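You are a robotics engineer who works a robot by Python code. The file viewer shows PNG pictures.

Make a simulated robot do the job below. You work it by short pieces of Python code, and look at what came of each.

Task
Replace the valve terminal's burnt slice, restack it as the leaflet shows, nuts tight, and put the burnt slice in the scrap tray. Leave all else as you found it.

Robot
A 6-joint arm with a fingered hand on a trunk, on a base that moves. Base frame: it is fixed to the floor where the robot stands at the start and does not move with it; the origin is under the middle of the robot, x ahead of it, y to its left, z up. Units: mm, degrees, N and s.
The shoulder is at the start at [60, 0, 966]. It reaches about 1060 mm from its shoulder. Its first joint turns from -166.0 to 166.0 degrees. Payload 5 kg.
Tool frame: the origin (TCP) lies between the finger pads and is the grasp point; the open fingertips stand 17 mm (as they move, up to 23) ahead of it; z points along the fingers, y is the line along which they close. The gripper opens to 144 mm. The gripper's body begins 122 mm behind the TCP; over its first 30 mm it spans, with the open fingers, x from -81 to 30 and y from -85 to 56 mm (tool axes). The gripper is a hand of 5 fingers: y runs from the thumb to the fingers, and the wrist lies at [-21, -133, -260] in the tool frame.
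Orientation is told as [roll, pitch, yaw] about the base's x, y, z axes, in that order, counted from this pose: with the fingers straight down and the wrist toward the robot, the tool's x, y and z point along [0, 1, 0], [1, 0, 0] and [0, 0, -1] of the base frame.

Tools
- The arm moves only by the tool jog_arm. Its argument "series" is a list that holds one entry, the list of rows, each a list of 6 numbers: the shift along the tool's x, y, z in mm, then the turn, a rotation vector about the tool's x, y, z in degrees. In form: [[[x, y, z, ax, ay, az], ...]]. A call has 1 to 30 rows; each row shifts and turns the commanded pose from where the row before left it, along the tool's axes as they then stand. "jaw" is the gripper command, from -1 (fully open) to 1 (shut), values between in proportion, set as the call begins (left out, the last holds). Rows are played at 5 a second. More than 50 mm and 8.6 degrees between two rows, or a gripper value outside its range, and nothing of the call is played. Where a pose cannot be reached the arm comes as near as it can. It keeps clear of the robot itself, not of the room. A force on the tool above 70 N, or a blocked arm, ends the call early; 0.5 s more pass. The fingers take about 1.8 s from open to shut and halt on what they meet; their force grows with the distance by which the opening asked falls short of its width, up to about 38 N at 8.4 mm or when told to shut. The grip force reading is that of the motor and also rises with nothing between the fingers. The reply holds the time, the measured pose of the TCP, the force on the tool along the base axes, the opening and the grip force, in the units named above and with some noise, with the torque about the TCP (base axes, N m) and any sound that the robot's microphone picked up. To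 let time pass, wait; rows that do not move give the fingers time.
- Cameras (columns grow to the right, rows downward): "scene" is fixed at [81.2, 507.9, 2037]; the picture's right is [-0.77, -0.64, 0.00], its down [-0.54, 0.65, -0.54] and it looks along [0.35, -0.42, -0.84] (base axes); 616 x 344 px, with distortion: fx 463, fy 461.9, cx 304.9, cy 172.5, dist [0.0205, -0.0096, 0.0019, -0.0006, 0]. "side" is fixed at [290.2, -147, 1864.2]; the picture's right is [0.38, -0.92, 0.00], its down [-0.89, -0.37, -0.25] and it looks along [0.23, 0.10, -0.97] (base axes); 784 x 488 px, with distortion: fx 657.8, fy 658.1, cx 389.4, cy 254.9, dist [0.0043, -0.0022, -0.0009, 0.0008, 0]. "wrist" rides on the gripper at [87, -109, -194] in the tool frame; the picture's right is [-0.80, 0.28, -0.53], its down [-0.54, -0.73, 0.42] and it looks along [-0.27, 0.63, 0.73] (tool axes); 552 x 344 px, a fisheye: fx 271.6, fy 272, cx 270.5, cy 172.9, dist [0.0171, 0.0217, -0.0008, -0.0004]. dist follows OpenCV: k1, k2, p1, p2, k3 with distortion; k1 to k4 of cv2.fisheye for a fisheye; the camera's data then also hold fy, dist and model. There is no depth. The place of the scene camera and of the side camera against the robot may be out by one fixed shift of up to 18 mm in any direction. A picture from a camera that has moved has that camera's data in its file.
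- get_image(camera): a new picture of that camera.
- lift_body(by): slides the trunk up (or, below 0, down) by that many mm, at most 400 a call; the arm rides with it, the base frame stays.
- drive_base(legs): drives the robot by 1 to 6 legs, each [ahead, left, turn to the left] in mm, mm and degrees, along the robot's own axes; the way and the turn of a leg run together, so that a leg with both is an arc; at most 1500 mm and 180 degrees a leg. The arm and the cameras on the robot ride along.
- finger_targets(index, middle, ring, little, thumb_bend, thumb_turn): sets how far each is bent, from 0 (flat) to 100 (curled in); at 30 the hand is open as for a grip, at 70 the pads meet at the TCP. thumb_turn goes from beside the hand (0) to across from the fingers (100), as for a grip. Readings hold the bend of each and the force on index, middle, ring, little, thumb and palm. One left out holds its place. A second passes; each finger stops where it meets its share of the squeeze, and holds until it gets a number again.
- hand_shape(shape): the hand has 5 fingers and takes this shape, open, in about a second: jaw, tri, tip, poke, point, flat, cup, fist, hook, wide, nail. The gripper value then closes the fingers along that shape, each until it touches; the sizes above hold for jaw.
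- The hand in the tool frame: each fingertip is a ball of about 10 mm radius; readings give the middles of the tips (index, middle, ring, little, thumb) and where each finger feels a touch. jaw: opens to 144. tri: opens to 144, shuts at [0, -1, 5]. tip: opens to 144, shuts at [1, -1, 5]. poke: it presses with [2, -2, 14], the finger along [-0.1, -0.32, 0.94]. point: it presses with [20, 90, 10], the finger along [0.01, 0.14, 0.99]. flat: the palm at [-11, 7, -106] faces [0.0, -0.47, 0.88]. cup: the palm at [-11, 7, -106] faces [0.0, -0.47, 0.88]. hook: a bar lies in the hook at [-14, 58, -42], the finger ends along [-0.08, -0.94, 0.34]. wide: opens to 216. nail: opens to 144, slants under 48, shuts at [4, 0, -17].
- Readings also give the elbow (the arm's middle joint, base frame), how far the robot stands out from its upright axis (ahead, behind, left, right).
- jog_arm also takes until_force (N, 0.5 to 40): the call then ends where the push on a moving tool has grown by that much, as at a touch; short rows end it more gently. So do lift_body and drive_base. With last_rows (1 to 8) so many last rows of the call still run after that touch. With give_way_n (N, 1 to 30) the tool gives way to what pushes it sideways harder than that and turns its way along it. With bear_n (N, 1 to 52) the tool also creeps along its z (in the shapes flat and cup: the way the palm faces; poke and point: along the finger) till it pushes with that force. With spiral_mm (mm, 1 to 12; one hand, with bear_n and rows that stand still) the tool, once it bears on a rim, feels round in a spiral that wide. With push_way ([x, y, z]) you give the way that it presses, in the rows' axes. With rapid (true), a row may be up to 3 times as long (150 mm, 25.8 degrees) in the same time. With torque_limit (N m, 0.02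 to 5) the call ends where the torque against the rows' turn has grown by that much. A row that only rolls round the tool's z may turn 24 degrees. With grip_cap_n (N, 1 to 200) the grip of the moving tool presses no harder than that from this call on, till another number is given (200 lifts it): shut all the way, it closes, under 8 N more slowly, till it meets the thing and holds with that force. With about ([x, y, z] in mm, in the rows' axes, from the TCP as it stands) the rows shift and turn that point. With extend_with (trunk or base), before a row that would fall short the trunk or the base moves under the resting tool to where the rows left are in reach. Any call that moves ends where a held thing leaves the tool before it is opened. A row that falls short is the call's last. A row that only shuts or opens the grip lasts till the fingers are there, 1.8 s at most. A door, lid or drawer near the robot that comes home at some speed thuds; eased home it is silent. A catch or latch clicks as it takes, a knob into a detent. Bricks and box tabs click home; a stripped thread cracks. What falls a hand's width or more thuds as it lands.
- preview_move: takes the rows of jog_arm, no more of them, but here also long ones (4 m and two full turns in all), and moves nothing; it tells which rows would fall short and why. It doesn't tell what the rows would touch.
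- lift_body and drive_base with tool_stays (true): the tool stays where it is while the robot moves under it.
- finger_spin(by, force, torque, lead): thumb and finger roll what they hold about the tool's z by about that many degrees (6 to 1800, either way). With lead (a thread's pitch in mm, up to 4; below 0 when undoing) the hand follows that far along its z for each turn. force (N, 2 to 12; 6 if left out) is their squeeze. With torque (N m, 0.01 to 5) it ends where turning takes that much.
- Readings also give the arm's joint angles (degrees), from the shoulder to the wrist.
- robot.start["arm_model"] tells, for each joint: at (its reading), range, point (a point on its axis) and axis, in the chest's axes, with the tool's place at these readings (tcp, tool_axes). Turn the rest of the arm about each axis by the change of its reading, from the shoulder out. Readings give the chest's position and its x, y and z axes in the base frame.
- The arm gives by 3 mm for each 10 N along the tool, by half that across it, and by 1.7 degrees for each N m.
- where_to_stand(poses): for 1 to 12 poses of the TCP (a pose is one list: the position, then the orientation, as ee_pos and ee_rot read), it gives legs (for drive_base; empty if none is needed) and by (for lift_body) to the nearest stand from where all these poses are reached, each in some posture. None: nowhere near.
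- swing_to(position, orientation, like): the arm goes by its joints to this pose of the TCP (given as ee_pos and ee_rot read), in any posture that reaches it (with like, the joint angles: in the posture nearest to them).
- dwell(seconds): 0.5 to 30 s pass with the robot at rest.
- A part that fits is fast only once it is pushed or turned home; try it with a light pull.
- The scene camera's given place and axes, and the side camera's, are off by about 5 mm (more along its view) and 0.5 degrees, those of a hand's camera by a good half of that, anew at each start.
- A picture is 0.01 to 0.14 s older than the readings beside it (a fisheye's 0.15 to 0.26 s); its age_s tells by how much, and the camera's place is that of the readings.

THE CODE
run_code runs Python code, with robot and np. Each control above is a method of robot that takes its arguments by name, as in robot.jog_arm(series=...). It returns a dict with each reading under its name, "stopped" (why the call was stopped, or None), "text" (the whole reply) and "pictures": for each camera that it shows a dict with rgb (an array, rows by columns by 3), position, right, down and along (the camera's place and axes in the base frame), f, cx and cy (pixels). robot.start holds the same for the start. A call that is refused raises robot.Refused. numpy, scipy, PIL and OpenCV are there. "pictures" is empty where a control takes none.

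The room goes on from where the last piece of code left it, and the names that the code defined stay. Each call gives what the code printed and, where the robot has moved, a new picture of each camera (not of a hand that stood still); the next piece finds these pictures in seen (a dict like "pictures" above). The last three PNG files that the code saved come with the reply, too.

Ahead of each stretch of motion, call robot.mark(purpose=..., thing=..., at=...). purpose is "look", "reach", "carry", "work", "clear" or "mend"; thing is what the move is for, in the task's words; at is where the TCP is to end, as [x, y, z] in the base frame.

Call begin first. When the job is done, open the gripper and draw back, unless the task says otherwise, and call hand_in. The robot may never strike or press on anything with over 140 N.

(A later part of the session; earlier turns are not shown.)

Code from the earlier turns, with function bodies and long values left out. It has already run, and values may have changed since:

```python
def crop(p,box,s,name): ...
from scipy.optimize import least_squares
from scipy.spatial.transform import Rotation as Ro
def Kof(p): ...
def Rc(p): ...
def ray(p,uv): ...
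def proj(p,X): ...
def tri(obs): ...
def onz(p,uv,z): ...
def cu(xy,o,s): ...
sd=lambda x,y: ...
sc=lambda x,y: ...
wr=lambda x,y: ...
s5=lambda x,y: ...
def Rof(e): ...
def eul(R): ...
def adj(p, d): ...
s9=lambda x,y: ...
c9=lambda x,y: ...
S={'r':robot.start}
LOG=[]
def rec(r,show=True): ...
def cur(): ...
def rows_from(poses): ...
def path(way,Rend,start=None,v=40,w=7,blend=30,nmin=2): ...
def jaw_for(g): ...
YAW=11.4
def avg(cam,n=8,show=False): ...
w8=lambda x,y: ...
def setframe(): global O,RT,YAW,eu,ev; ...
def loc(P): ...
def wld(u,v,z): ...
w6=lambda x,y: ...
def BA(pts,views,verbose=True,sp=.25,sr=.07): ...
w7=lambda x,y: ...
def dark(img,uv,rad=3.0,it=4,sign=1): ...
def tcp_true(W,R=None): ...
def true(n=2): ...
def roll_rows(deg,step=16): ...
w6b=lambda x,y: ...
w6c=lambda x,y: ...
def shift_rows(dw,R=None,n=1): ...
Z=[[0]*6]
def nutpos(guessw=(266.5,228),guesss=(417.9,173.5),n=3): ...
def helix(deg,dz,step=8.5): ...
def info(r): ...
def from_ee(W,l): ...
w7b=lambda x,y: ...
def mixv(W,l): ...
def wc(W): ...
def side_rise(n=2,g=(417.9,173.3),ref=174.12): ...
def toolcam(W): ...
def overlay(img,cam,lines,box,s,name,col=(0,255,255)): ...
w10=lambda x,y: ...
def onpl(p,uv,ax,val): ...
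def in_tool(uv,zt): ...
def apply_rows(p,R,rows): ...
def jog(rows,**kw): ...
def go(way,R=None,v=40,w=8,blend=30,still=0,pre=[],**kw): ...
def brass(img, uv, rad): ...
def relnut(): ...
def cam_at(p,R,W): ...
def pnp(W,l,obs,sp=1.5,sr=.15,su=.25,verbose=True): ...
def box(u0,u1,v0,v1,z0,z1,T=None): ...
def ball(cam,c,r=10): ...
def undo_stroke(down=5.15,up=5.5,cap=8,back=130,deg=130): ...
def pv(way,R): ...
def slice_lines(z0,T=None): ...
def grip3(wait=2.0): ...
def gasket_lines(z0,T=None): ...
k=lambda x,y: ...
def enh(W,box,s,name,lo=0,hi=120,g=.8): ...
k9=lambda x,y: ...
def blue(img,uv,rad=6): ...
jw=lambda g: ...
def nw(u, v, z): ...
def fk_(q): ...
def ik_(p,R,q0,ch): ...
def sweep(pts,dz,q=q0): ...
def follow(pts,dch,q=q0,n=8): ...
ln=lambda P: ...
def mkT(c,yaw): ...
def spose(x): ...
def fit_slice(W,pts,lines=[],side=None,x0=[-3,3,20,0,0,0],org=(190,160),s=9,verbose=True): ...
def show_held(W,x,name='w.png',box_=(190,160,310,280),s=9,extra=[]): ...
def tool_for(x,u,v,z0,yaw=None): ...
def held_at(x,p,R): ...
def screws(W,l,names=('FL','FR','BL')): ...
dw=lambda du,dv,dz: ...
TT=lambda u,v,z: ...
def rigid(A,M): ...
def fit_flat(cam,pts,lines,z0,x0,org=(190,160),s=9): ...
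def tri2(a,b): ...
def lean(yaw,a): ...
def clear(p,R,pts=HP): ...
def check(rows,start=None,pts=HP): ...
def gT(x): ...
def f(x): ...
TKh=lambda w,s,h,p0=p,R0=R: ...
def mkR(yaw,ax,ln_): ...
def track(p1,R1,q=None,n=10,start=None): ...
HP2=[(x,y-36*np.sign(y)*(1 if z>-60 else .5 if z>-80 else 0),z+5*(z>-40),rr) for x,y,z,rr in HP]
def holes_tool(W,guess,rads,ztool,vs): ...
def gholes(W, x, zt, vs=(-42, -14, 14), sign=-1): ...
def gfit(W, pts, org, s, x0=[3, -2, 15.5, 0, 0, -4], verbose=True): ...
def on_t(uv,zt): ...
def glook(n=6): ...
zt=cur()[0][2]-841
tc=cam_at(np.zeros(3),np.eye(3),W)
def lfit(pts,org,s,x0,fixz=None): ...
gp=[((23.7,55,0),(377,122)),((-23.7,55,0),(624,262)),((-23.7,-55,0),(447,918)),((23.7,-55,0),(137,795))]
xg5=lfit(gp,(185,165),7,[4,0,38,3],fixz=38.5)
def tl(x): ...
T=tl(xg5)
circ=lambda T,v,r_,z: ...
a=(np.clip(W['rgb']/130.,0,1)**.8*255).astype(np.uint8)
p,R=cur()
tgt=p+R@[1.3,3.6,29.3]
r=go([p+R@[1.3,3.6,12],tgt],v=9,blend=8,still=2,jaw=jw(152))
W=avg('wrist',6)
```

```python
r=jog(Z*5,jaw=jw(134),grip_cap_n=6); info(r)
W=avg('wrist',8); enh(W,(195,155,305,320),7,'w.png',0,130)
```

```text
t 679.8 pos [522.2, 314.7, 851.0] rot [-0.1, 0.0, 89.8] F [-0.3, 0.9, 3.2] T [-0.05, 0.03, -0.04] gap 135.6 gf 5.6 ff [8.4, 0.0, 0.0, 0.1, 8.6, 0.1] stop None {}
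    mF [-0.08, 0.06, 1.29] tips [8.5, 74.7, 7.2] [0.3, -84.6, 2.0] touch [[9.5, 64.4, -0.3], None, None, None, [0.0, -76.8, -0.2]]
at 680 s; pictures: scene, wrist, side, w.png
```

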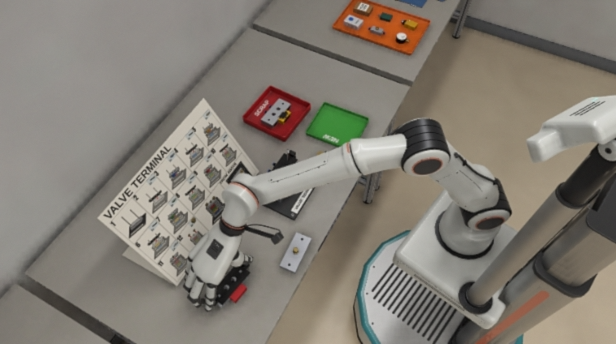

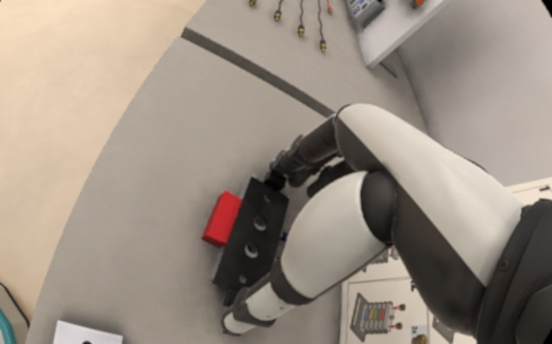

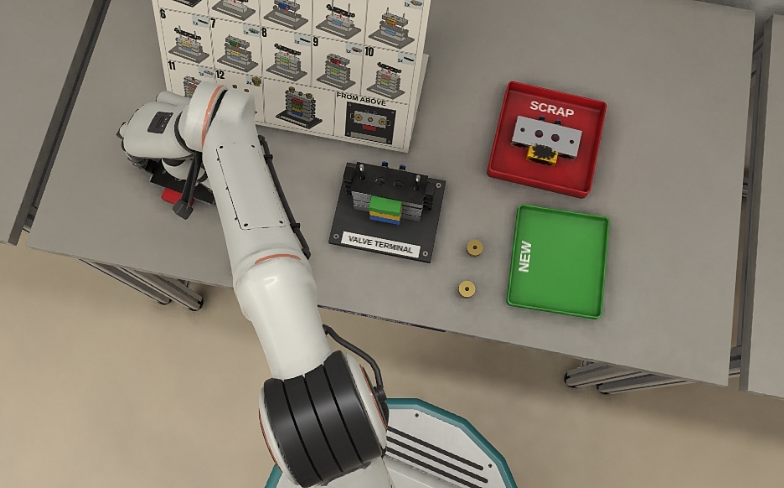

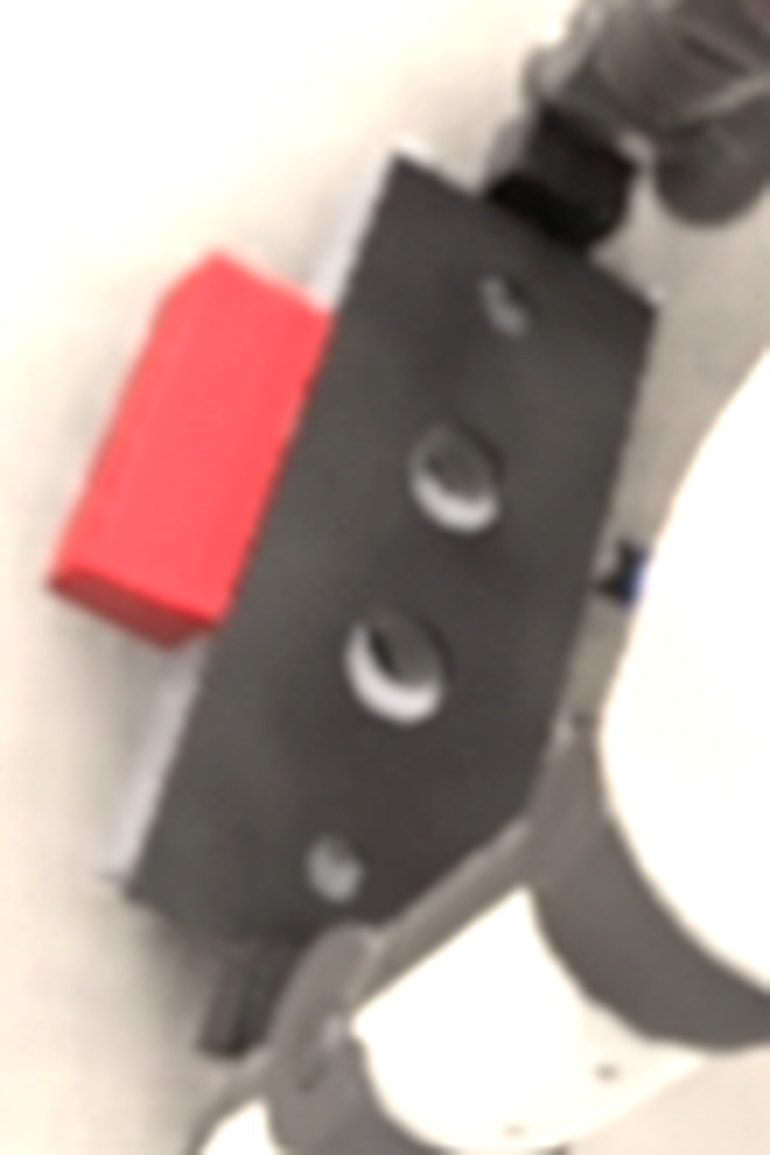

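```python
tc=cam_at(np.zeros(3),np.eye(3),W)
gp=[((23.7,55,0),(395,152)),((-23.7,55,0),(660,312)),((23.7,-55,0),(125,890)),((0,14,0),(458,477)),((0,-14,0),(398,664)),((0,-42,0),(336,866))]
xg5=lfit(gp,(195,155),7,[4,0,10,3])
xg5=lfit(gp,(195,155),7,[4,0,10,3],fixz=9.5)
sp=[((43,23.3,1),(217,250)),((43,-23.3,1),(75,557)),((43,-23.3,18),(47,585)),((24,-55,19),(106,874)),((24,55,0),(403,135)),((-24,55,0),(668,295)),((43,23.3,18),(165,298))]
xs5=lfit(sp,(195,155),7,[4,0,12,3],fixz=11.5)
def show2(W,xg,xs,name='w.png'):
    a=(np.clip(W['rgb']/130.,0,1)**.8*255).astype(np.uint8); Tg=tl(xg); Ts=tl(xs)
    HH=((42,4),(-42,4),(14,7),(-14,7))
    overlay(a,tc,box(-24,24,-55,55,-19,0,Ts)+box(-43,-24,-23.3,23.3,-18,-1,Ts)+[circ(Ts,v,r_,0) for v,r_ in HH]+[(L,(255,255,0)) for L in box(-23.7,23.7,-55,55,0,0,Tg)+[circ(Tg,v,r_,0) for v,r_ in HH]],(195,165,300,300),9,name)
show2(W,xg5,xs5)
```

```text
x [ 4.14 -5.76  9.26  2.77] res [ 0.1  0.2  0.1 -0.   0.1  0.1 -0.2 -0.2  0.1 -0.2 -0.2  0.1]
x [ 4.05 -5.65  9.5   2.78] res [ 0.1  0.2  0.   0.   0.1  0.1 -0.2 -0.1  0.1 -0.2 -0.2  0.1 -0. ]
x [ 2.72 -0.41 11.5   3.46] res [-0.4  0.   2.3  0.  -0.   0.5 -1.8  0.1 -0.1  0.1 -0.3 -0.5  0.1 -0.3 -0. ]
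at 680 s; pictures: w.png
```

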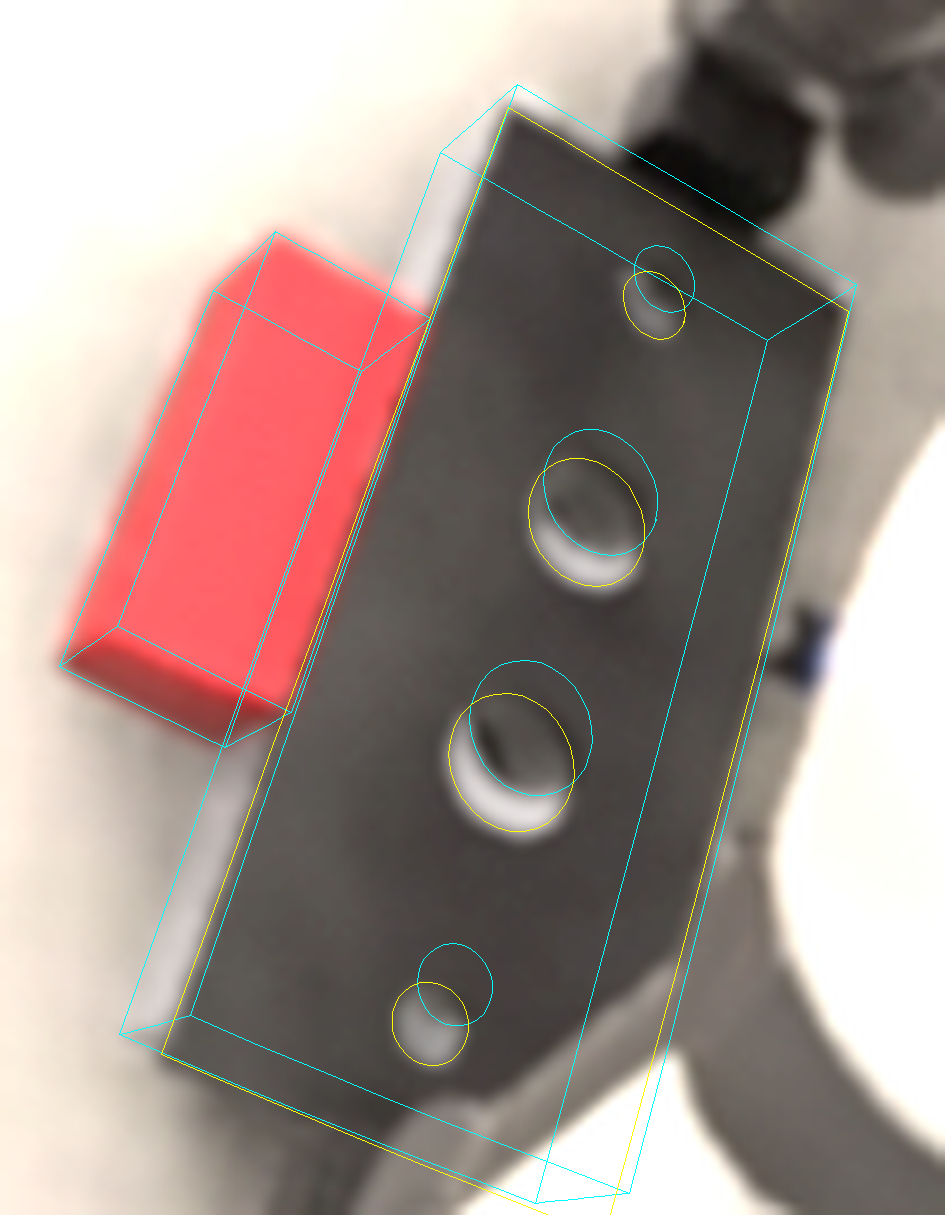

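```python
p,R=S['cmd']
robot.mark(purpose='mend',thing='gasket on the red slice',at=[float(x) for x in p+R@[-1.35,5.25,0]])
rows=[[0,0,-1.6,0,0,0],[-.35,1.3,0,0,0,-.15],[-.55,2.2,0,0,0,-.25],[-.5,1.75,0.6,0,0,-.2]]
r=jog(rows+Z*3); info(r)
W=avg('wrist',8); enh(W,(195,155,305,320),7,'w.png',0,130)
```

```text
t 681.3 pos [521.9, 319.5, 851.0] rot [0.0, 0.2, 90.4] F [0.1, -0.2, 2.0] T [-0.02, 0.0, 0.0] gap 137.3 gf 6.1 ff [8.7, 0.0, 0.1, 0.1, 8.8, 0.0] stop None {}
    mF [-0.41, -0.05, 1.66] tips [8.5, 74.7, 7.2] [0.7, -83.6, 2.2] touch [[8.5, 63.9, -0.8], None, None, None, [0.1, -76.2, -0.1]]
at 681 s; pictures: scene, wrist, side, w.png
```

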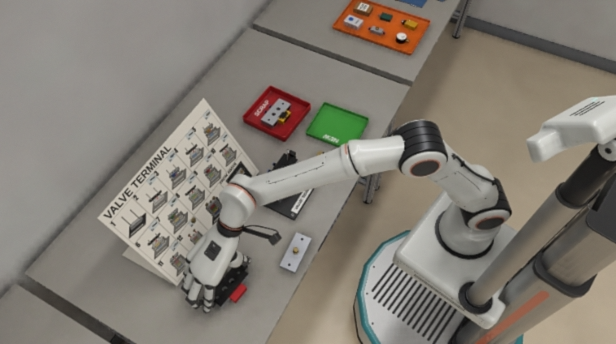

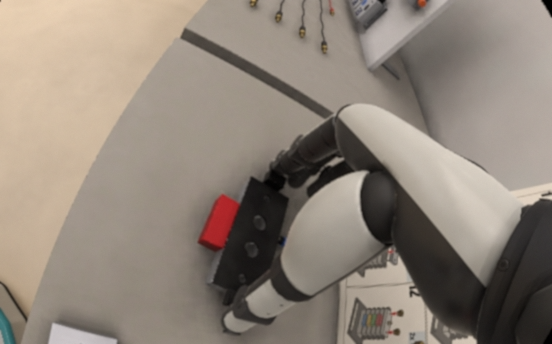

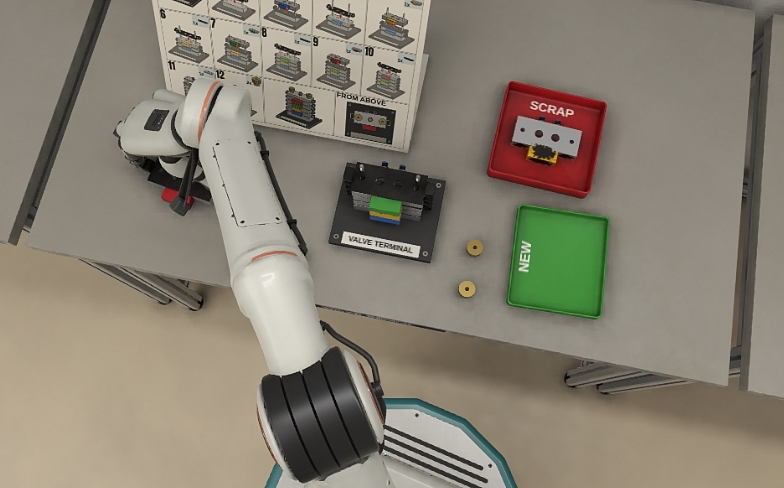

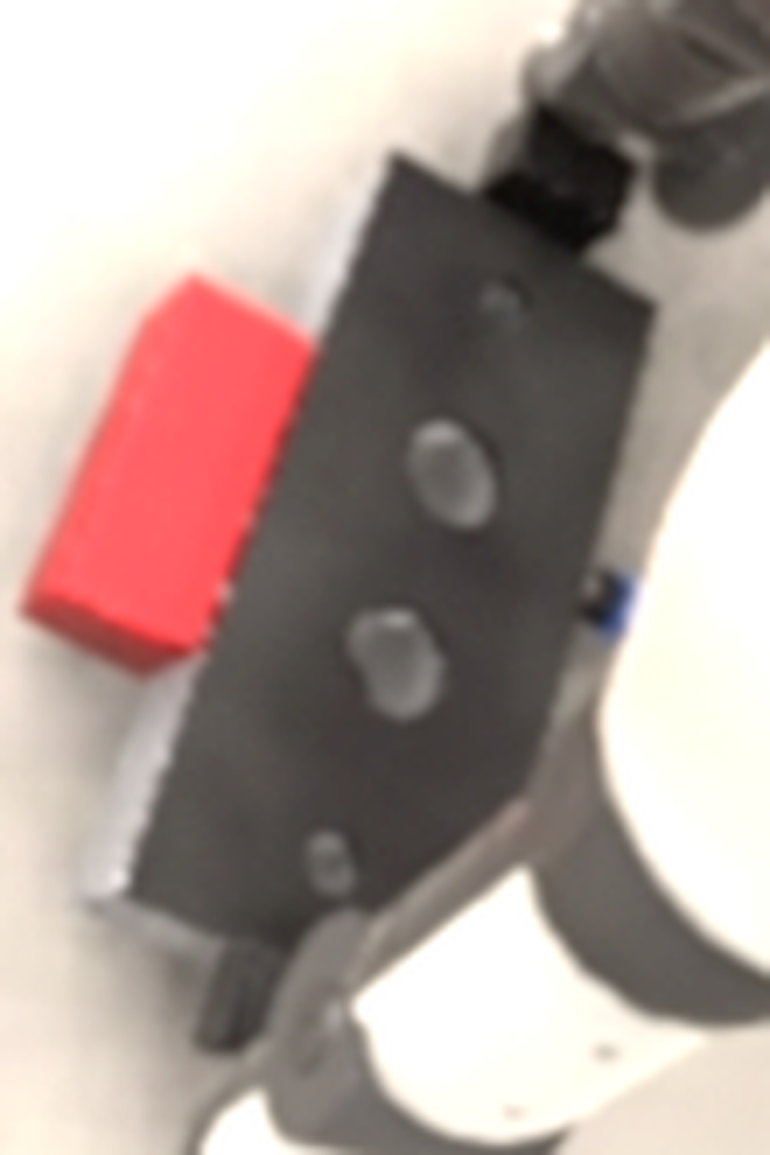

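```python
tc=cam_at(np.zeros(3),np.eye(3),W)
gp=[((23.7,55,0),(393,151)),((-23.7,55,0),(658,308)),((23.7,-55,0),(125,886)),((0,14,0),(455,474)),((0,-14,0),(396,661)),((0,-42,0),(333,862))]
xg5=lfit(gp,(195,155),7,[4,0,10,3],fixz=9.5)
sp=[((43,23.3,1),(193,271)),((43,-23.3,18),(20,612)),((24,-55,19),(78,902)),((43,23.3,18),(141,320)),((24,-23.3,18),(143,678))]
xs5=lfit(sp,(195,155),7,[4,0,12,3],fixz=11.5)
show2(W,xg5,xs5)
```

```text
x [ 4.46 -5.37  9.5   2.85] res [ 0.1 -0.1  0.   0.1 -0.1  0.2 -0.  -0.2  0.1 -0.2  0.   0.2  0. ]
x [ 4.35 -4.93 11.5   3.86] res [-0.5  0.   0.3  0.4 -1.   0.2  0.1 -0.5  1.3 -0.2  0. ]
at 681 s; pictures: w.png
```

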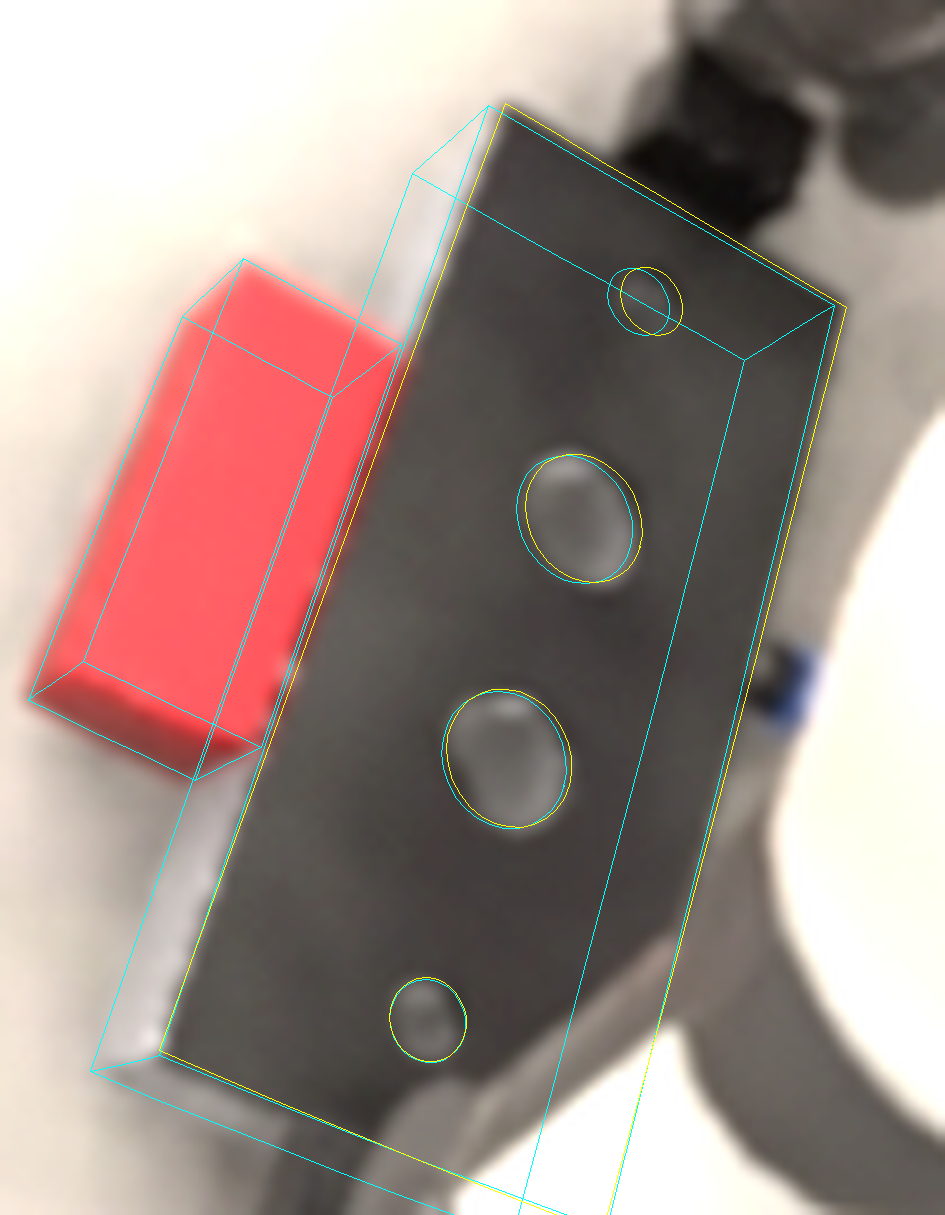

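```python
p,R=cur()
cR=p+R@[4.35,-4.95,0]; yR=eul(R)[2]+3.1-90
print(loc(cR),yR-YAW)
robot.mark(purpose='clear',thing='gasket on the red slice',at=[float(x) for x in p])
r=rec(robot.hand_shape(shape='wide')); print(r['fingertips'])
W=avg('wrist',8); enh(W,(195,155,305,320),7,'w.png',0,130)
```

```text
[-29.32 343.28 851.02] -7.8817444232059675
t 682.2 pos [522.2, 319.9, 850.3] rot [0.0, 0.2, 90.4] F [1.1, 0.1, -0.9] T [0.01, 0.02, 0.03] gap 143.6 gf 0.1 ff [0.0, 0.1, 0.0, 0.0, 0.0, 0.0] stop None {}
[[9.2, 77.3, 6.2], [-16.8, 81.1, 5.0], [-39.8, 77.1, 0.0], [-60.6, 74.9, -23.6], [0.0, -89.6, -0.1]]
at 683 s; pictures: scene, wrist, side, w.png
```

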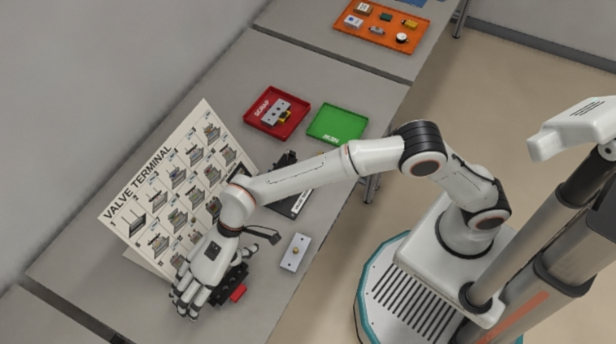

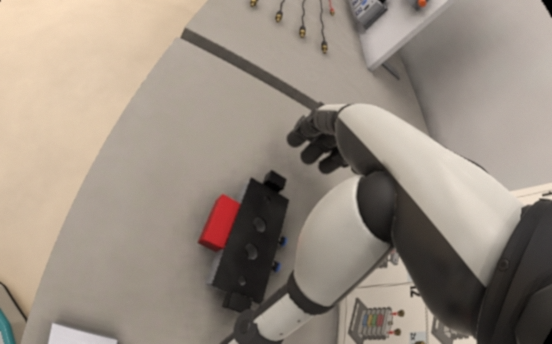

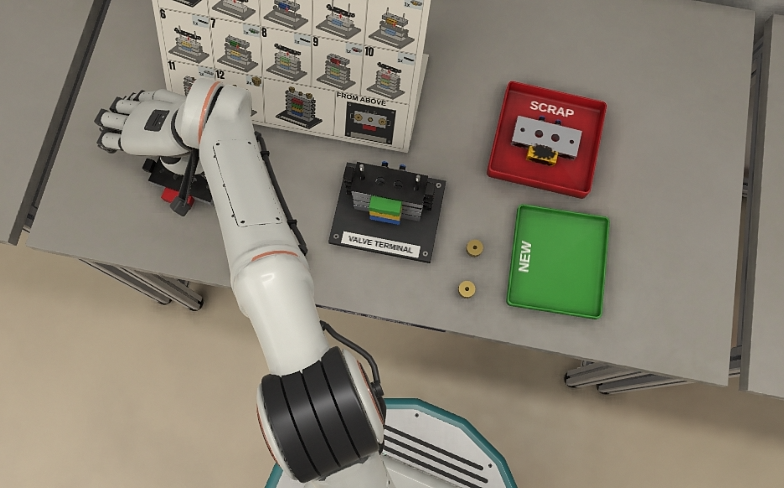

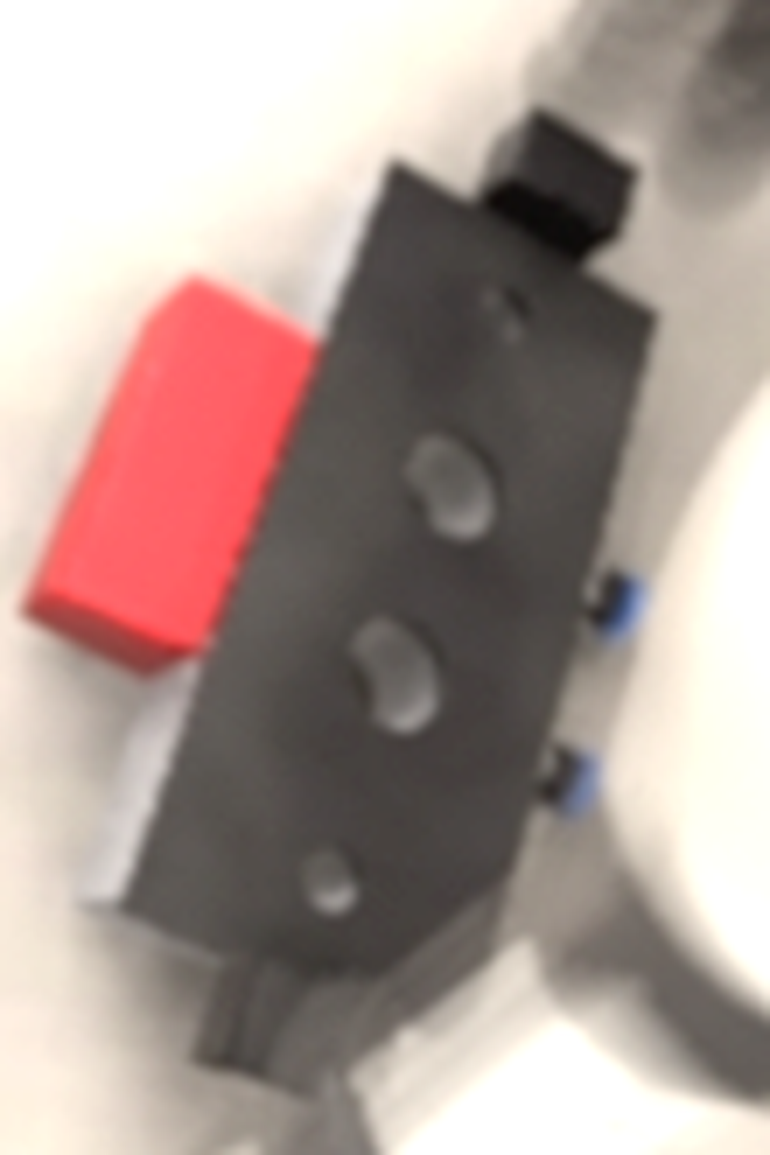

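```python
Wb=W
W=avg('wrist',12); enh(W,(195,155,305,320),7,'w0.png',0,130)
tc=cam_at(np.zeros(3),np.eye(3),W)
gp=[((23.7,55,0),(393,158)),((-23.7,55,0),(658,316)),((23.7,-55,0),(120,905)),((0,14,0),(452,487)),((0,-14,0),(393,676)),((0,-42,0),(330,880))]
xg6=lfit(gp,(195,155),7,[4,0,10,3],fixz=9.5)
xs6=np.array([4.35,-5.3,11.5,3.0])
show2(W,xg6,xs6)
```

```text
x [ 4.14 -7.31  9.5   2.92] res [-0.4  0.5 -0.3  0.5  0.1 -0.2  0.  -0.2  0.2 -0.3  0.1 -0.2 -0. ]
at 683 s; pictures: w0.png, w.png
```

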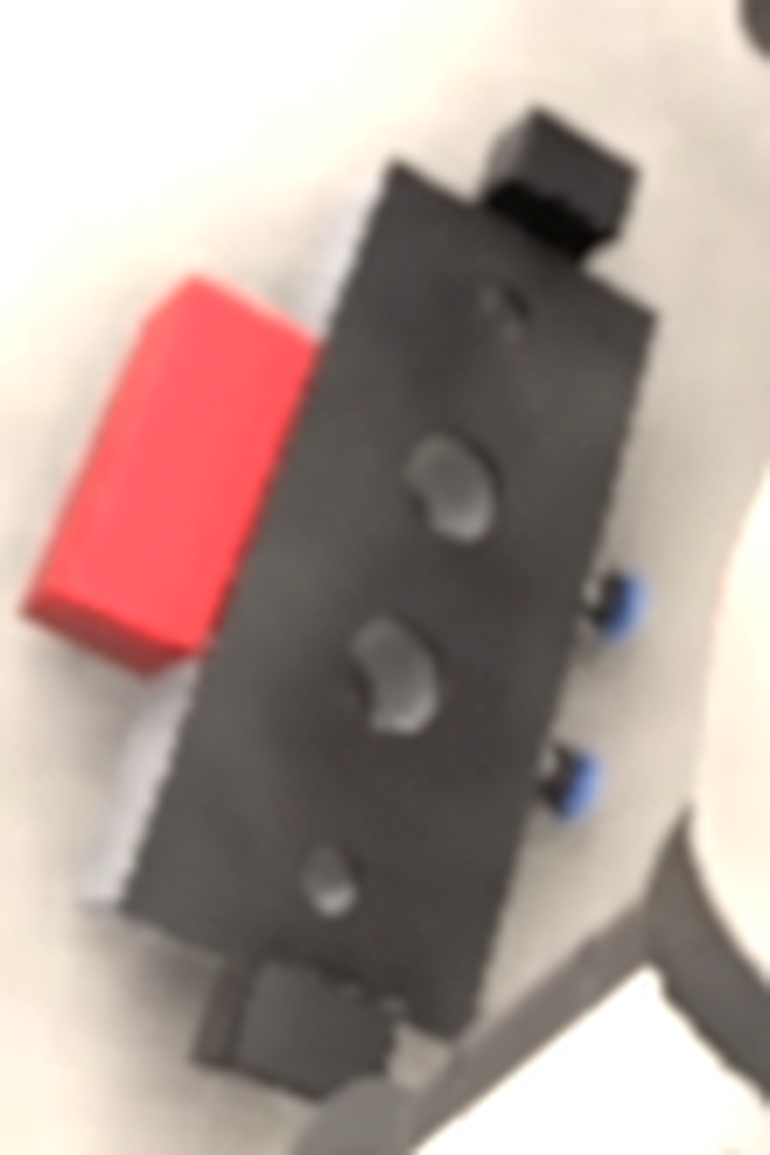

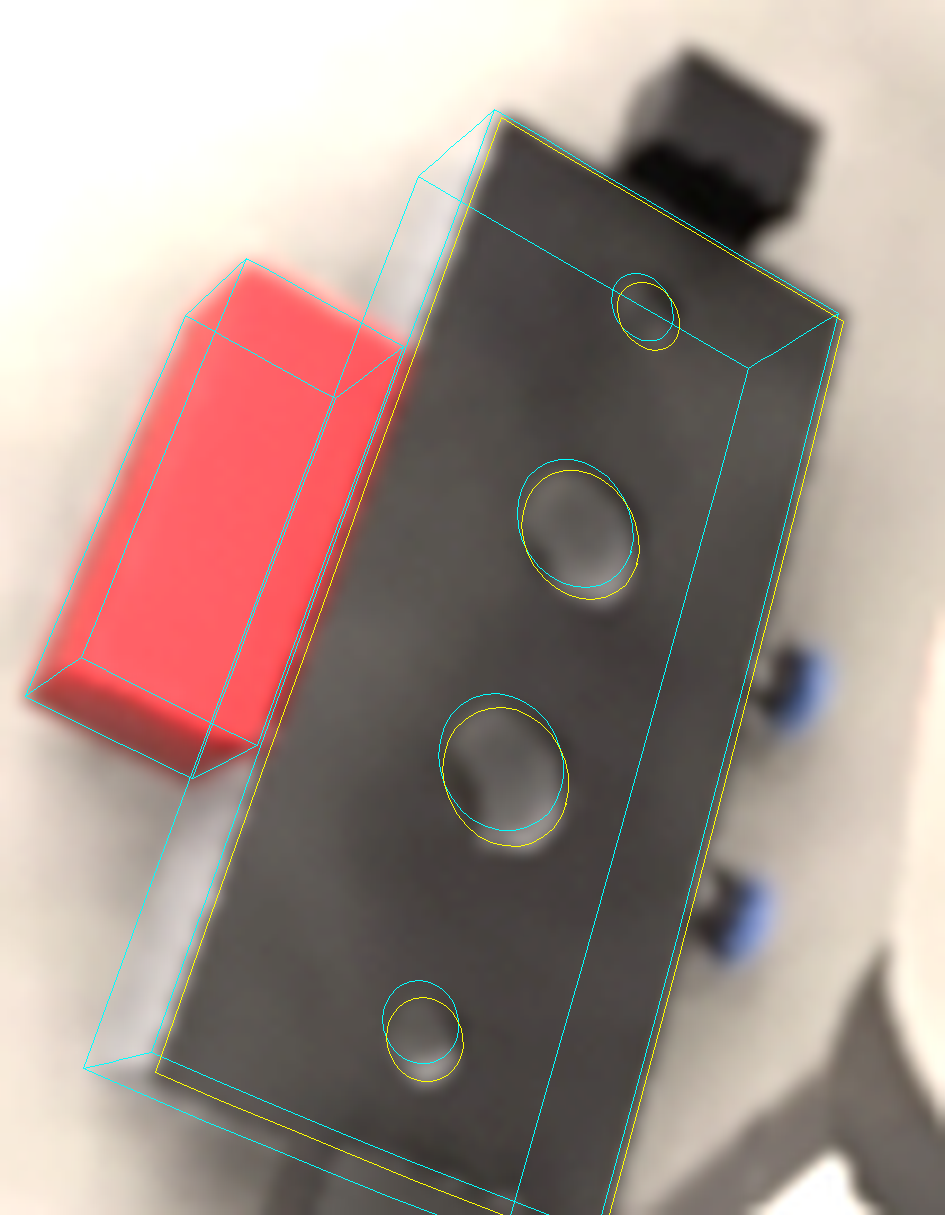

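```python
S['cmd']=cur(); p,R=cur()
cR=p+R@[4.2,-6.0,0]; cR[2]=0; yR=eul(R)[2]+3.0-90
RS=Rof([0,0,yR]); gR=cR-RS@[-3.3,3,0]
robot.mark(purpose='reach',thing='red slice',at=[float(x) for x in gR+[0,0,837.5]])
pre=[[0,0,-12,0,0,0],[0,0,-16,0,0,0]]
st=apply_rows(*S['cmd'],pre)
rows=pre+path([(st[0]+gR+[0,0,878])/2+[0,0,10],gR+[0,0,876]],RS,start=st,v=20,w=8,blend=10)+Z*2
print(len(rows)); check(rows,pts=HP2)
r=jog(rows,jaw=jw(92)); info(r); print(r['fingertips'])
W=avg('wrist',8); crop(W,(0,0,552,344),2,'w0.png'); enh(W,(180,170,330,290),6,'w.png',0,160)
```

```text
18
{'leaflet': (62.9, (-61, np.int64(51), -27), 0), 'rods': (171.1, (-21, np.int64(-133), -260), 0), 'stack': (198.7, (-61, np.int64(51), -27), 15), 'fit': (244.2, (-21, np.int64(-133), -260), 0), 'table': (24.1, (-16, np.int64(54), 7), 0)}
t 686.6 pos [513.6, 318.3, 875.7] rot [0.3, 0.1, 3.3] F [0.2, -0.1, -0.3] T [-0.01, 0.04, -0.01] gap 94.2 gf 0.1 ff [0.0, 0.1, 0.0, 0.0, 0.0, 0.1] stop None {}
    mF [0.01, -0.12, -0.45] tips [8.8, 56.2, 5.8] [0.3, -58.7, 5.4] touch None
[[8.8, 56.2, 5.8], [-15.8, 56.0, 6.2], [-38.8, 57.1, 0.0], [-59.9, 59.5, -18.1], [0.3, -58.7, 5.4]]
at 687 s; pictures: scene, wrist, side, w0.png, w.png
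```

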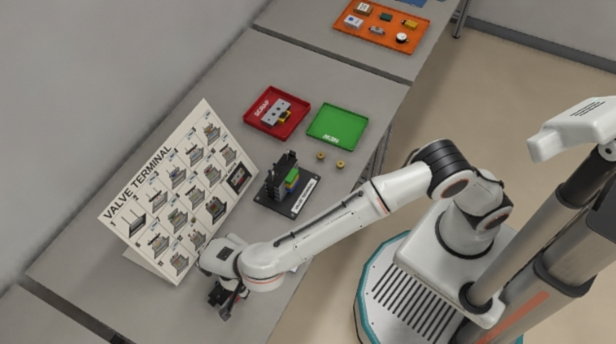

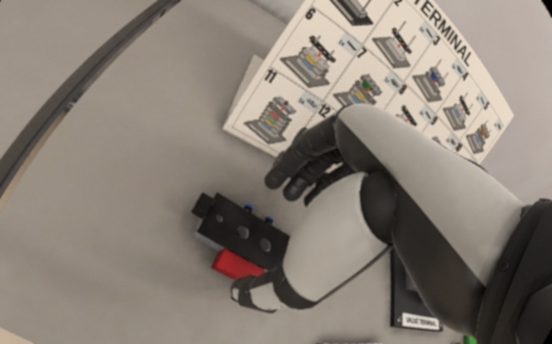

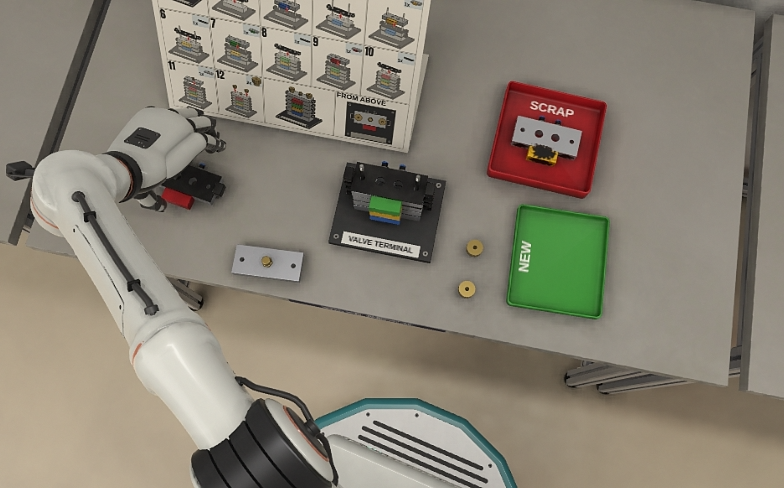

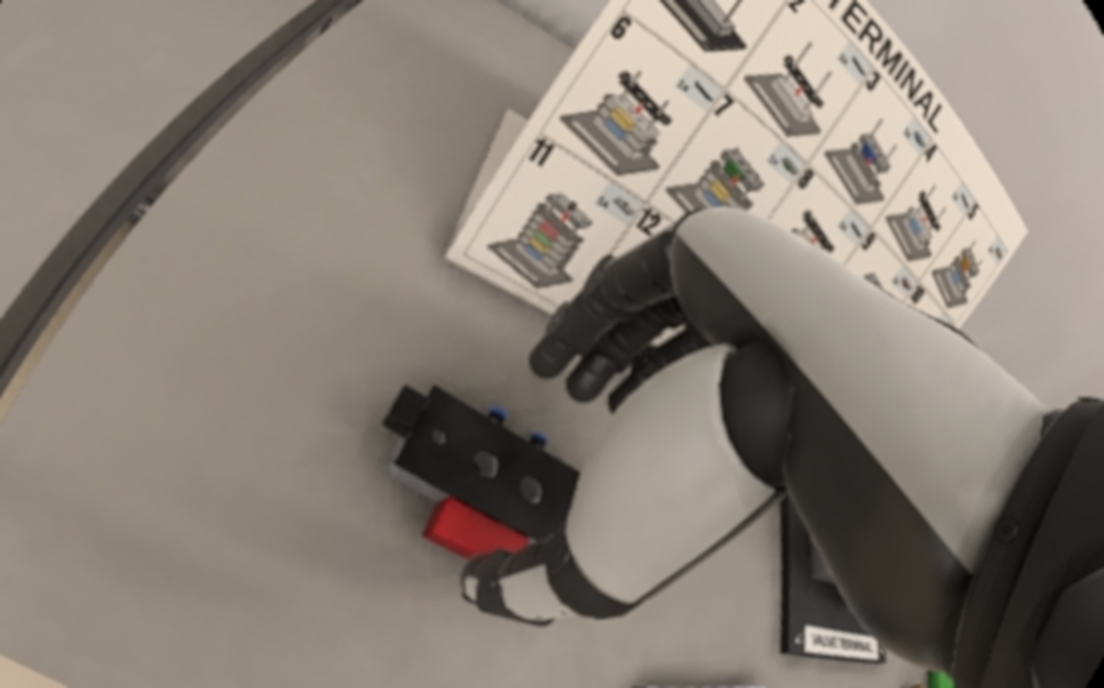

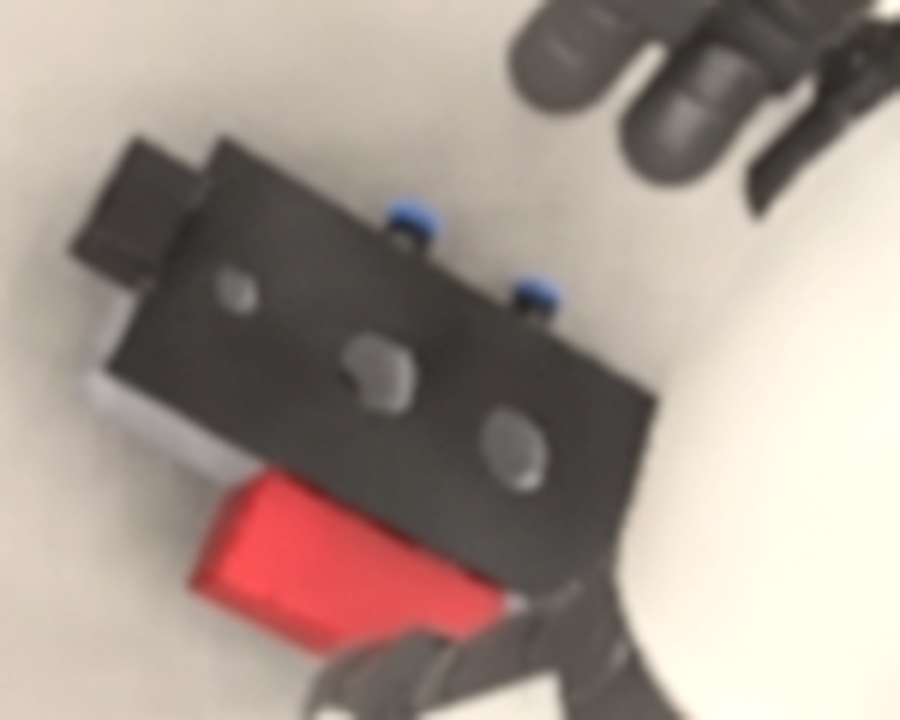

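```python
tc=cam_at(np.zeros(3),np.eye(3),W)
zt=cur()[0][2]-840.5
gp=[((55,23.7,0),(222,135)),((55,-23.7,0),(107,367)),((42,0,0),(238,289)),((14,0,0),(381,371)),((-14,0,0),(517,448))]
xa=lfit(gp,(180,170),6,[-3,3,zt,0]); xa=lfit(gp,(180,170),6,[-3,3,zt,0],fixz=zt)
sp=[((23.3,-43,3),(222,497)),((23.3,-43,20),(190,583)),((14,37,11.5),(414,217)),((-14,37,11.5),(537,293)),((55,-24,21),(90,400))]
xb=lfit(sp[1:],(180,170),6,[-3,3,zt,0],fixz=zt)
def tl2(x):
    Rr=Ro.from_euler('z',-x[3],degrees=True).as_matrix()
    return lambda u,v,z: Rr@np.array([v,u,-z])+x[:3]
T=tl2(xa); a=(np.clip(W['rgb']/160.,0,1)**.8*255).astype(np.uint8)
overlay(a,tc,slice_lines(-21,T)+[(L,(255,255,0)) for L in gasket_lines(-2,T)+[circ(T,v,r_,0) for v,r_ in((42,4),(-42,4),(14,7),(-14,7))]],(185,185,295,285),9,'w.png')
```

```text
x [-5.54  4.01 34.54  0.26] res [ 0.5 -0.3  0.1  0.6 -0.2 -0.2 -0.2  0.  -0.2 -0. ]
x [-5.71  4.32 35.2   0.24] res [ 0.5 -0.3  0.2  0.5 -0.2 -0.2 -0.2 -0.  -0.3 -0.1 -0. ]
x [-6.13  5.17 35.21  0.04] res [ 0.9  0.8  1.4 -0.4  1.1 -0.6 -2.8 -0.2  0.1]
at 687 s; pictures: w.png
```

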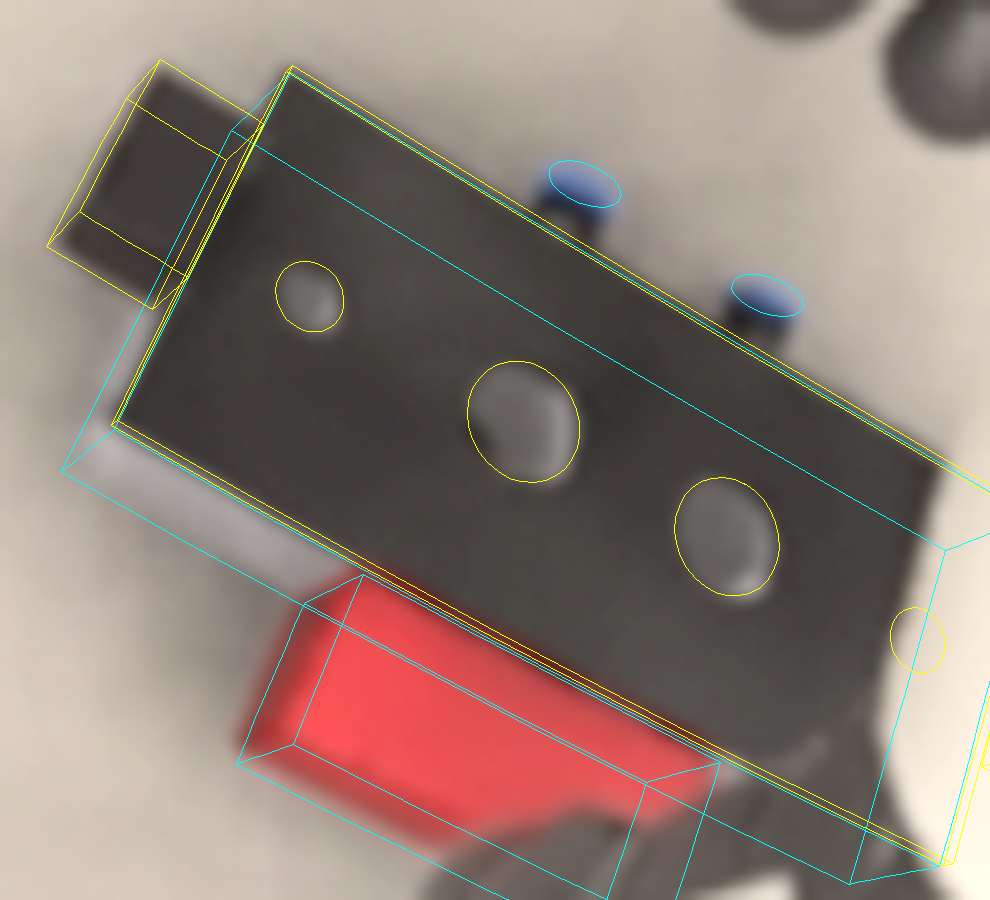

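```python
S['cmd']=cur(); p,R=cur()
t1=p+R@[-1.3,1.6,0]; 
robot.mark(purpose='reach',thing='red slice',at=[float(t1[0]),float(t1[1]),837.5])
R1=Rof([0,0,eul(R)[2]+0.1])
P=[(p,R)]+[(np.array([*(p+(t1-p)*f)[:2],z]),R1) for f,z in((.5,870),(1,860),(1,850),(1,844))]
r=jog(rows_from(P))
r=jog([[0,0,2,0,0,0]]*3+[[0,0,1,0,0,0]]*2+Z*2,until_force=2.5); info(r)
W=avg('wrist',6); enh(W,(180,170,330,290),6,'w.png',0,160)
```

```text
t 687.9 pos [515.6, 316.3, 843.9] rot [-0.3, -0.2, 3.1] F [-0.3, 0.4, 0.6] T [0.02, 0.04, -0.01] gap 94.2 gf 0.2 ff [0.0, 0.0, 0.0, 0.1, 0.1, 0.0] stop None {}
t 689.8 pos [515.0, 316.7, 836.2] rot [-0.3, -0.1, 3.2] F [-1.1, 0.5, 2.2] T [-0.01, 0.09, -0.02] gap 88.0 gf 4.1 ff [0.0, 0.6, 0.0, 0.0, 1.8, 0.0] stop None {}
    mF [-0.09, -0.03, 1.85] tips [8.0, 51.7, 5.5] [0.5, -53.1, 4.4] touch [None, [-10.1, 54.5, 18.5], None, None, [6.7, -60.1, 17.6]]
at 690 s; pictures: scene, wrist, side, w.png
```

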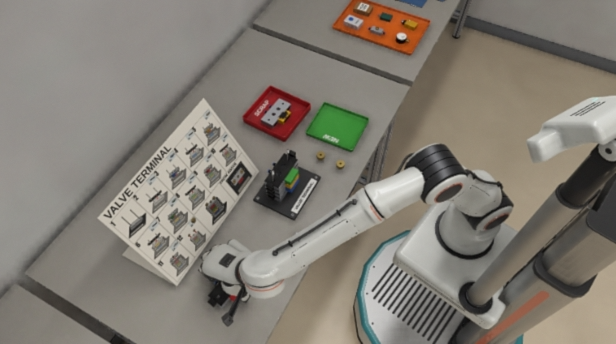

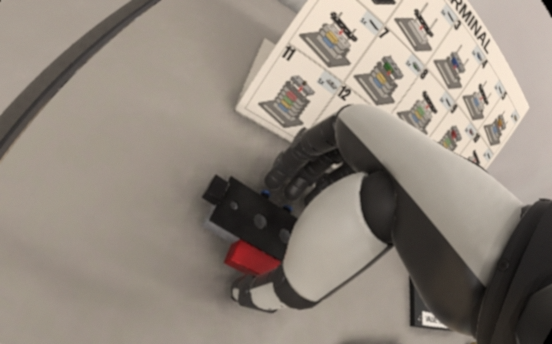

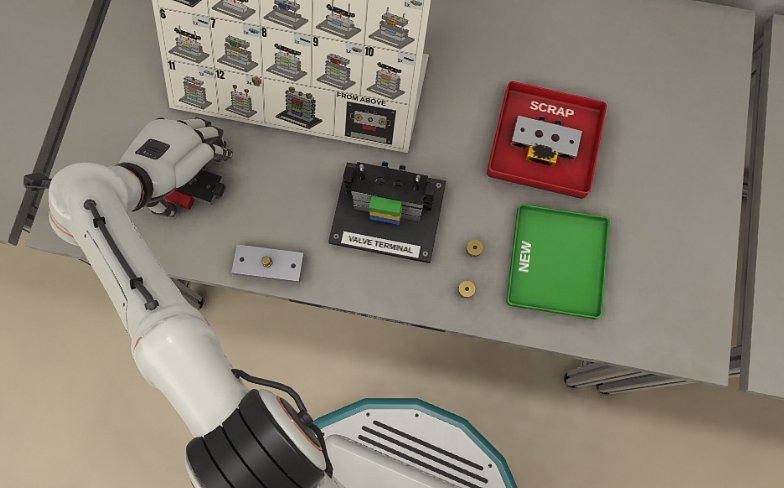

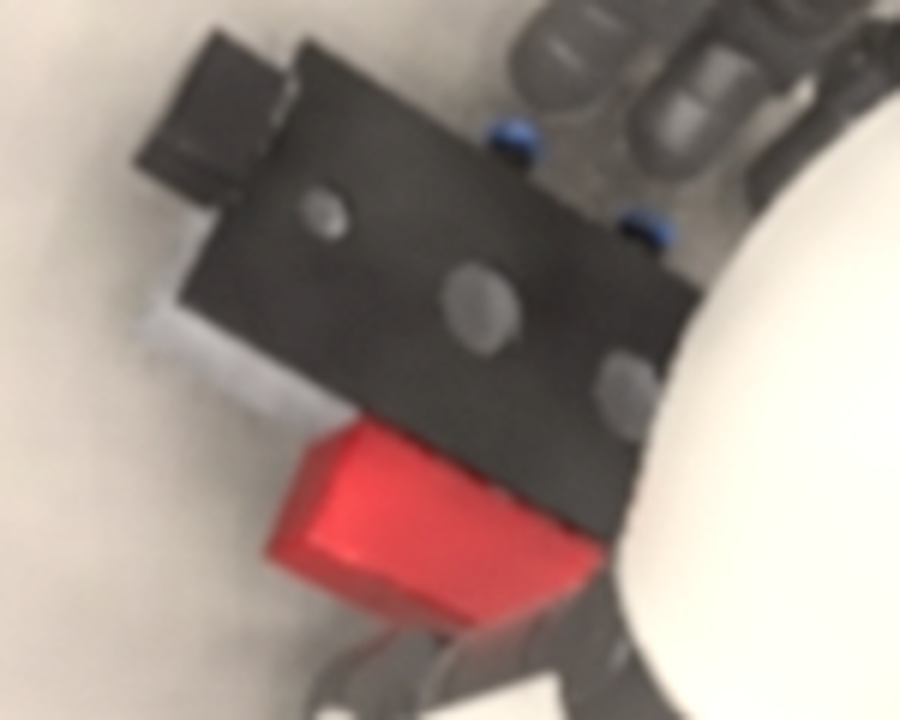

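```python
r=jog([[0,0,-1.1,0,0,0]]+Z*6,jaw=jw(70),grip_cap_n=12); info(r); print(r['fingertips'],r['bend'])
W=avg('wrist',6); enh(W,(180,170,330,290),6,'w.png',0,160)
print([(l['time'],l['ee_pos'][2],l['finger_gap'],l['finger forces'],l['touch']) for l in LOG if l.get('touch') and 560<l['time']<620][:8])
```

```text
t 691.3 pos [516.3, 315.3, 838.3] rot [-0.3, -0.1, 3.1] F [0.3, -0.8, 0.4] T [0.0, 0.04, 0.01] gap 73.9 gf 11.6 ff [6.8, 3.9, 0.0, 0.0, 11.2, 0.0] stop None {}
    mF [0.58, 0.05, 0.14] tips [8.9, 48.0, 5.6] [0.0, -48.2, 3.9] touch [[9.0, 41.3, 6.2], [-15.3, 39.7, 5.6], None, None, [0.9, -41.2, 4.4]]
[[8.9, 48.0, 5.6], [-15.9, 48.6, 6.3], [-38.4, 41.8, 0.5], [-60.2, 45.2, -16.5], [0.0, -48.2, 3.9]] [49.0, 49.0, 53.0, 53.0, 50.0, 100.0]
[(562.9, 843.1, 82.3, [2.5, 2.9, 0.0, 0.0, 5.9, 0.0], [[12.1, 47.1, 11.0], [-19.0, 46.8, 10.9], None, None, [-0.3, -33.9, 5.8]]), (564.4, 843.1, 82.3, [2.5, 2.9, 0.1, 0.0, 6.0, 0.1], [[11.3, 46.5, 10.4], [-19.0, 47.3, 11.4], None, None, [-0.7, -33.8, 4.5]]), (570.6, 838.0, 89.9, [0.1, 0.0, 0.0, 0.1, 0.6, 0.0], [None, None, None, None, [4.8, -63.2, 17.2]]), (572.5, 841.0, 81.7, [4.0, 5.8, 0.1, 0.1, 10.8, 0.1], [[13.6, 48.0, 11.1], [-17.7, 51.2, 14.4], None, None, [-3.0, -32.0, 6.4]]), (574.0, 841.0, 81.7, [4.1, 5.9, 0.0, 0.1, 10.9, 0.0], [[13.3, 47.4, 11.1], [-17.9, 51.8, 13.5], None, None, [-2.3, -31.7, 7.0]]), (589.1, 847.1, 137.9, [7.9, 0.1, 0.0, 0.0, 7.9, 0.0], [[7.9, 70.6, -4.7], None, None, None, [0.8, -69.6, -7.2]]), (592.2, 902.7, 135.8, [7.2, 0.0, 0.0, 0.0, 7.3, 0.0], [[7.9, 69.6, -4.5], None, None, None, [0.2, -70.5, -6.2]]), (597.5, 858.2, 133.8, [6.5, 0.0, 0.0, 0.0, 6.8, 0.0], [[7.8, 70.4, -4.0], None, None, None, [0.3, -69.6, -9.4]])]
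at 691 s; pictures: scene, wrist, side, w.png
```

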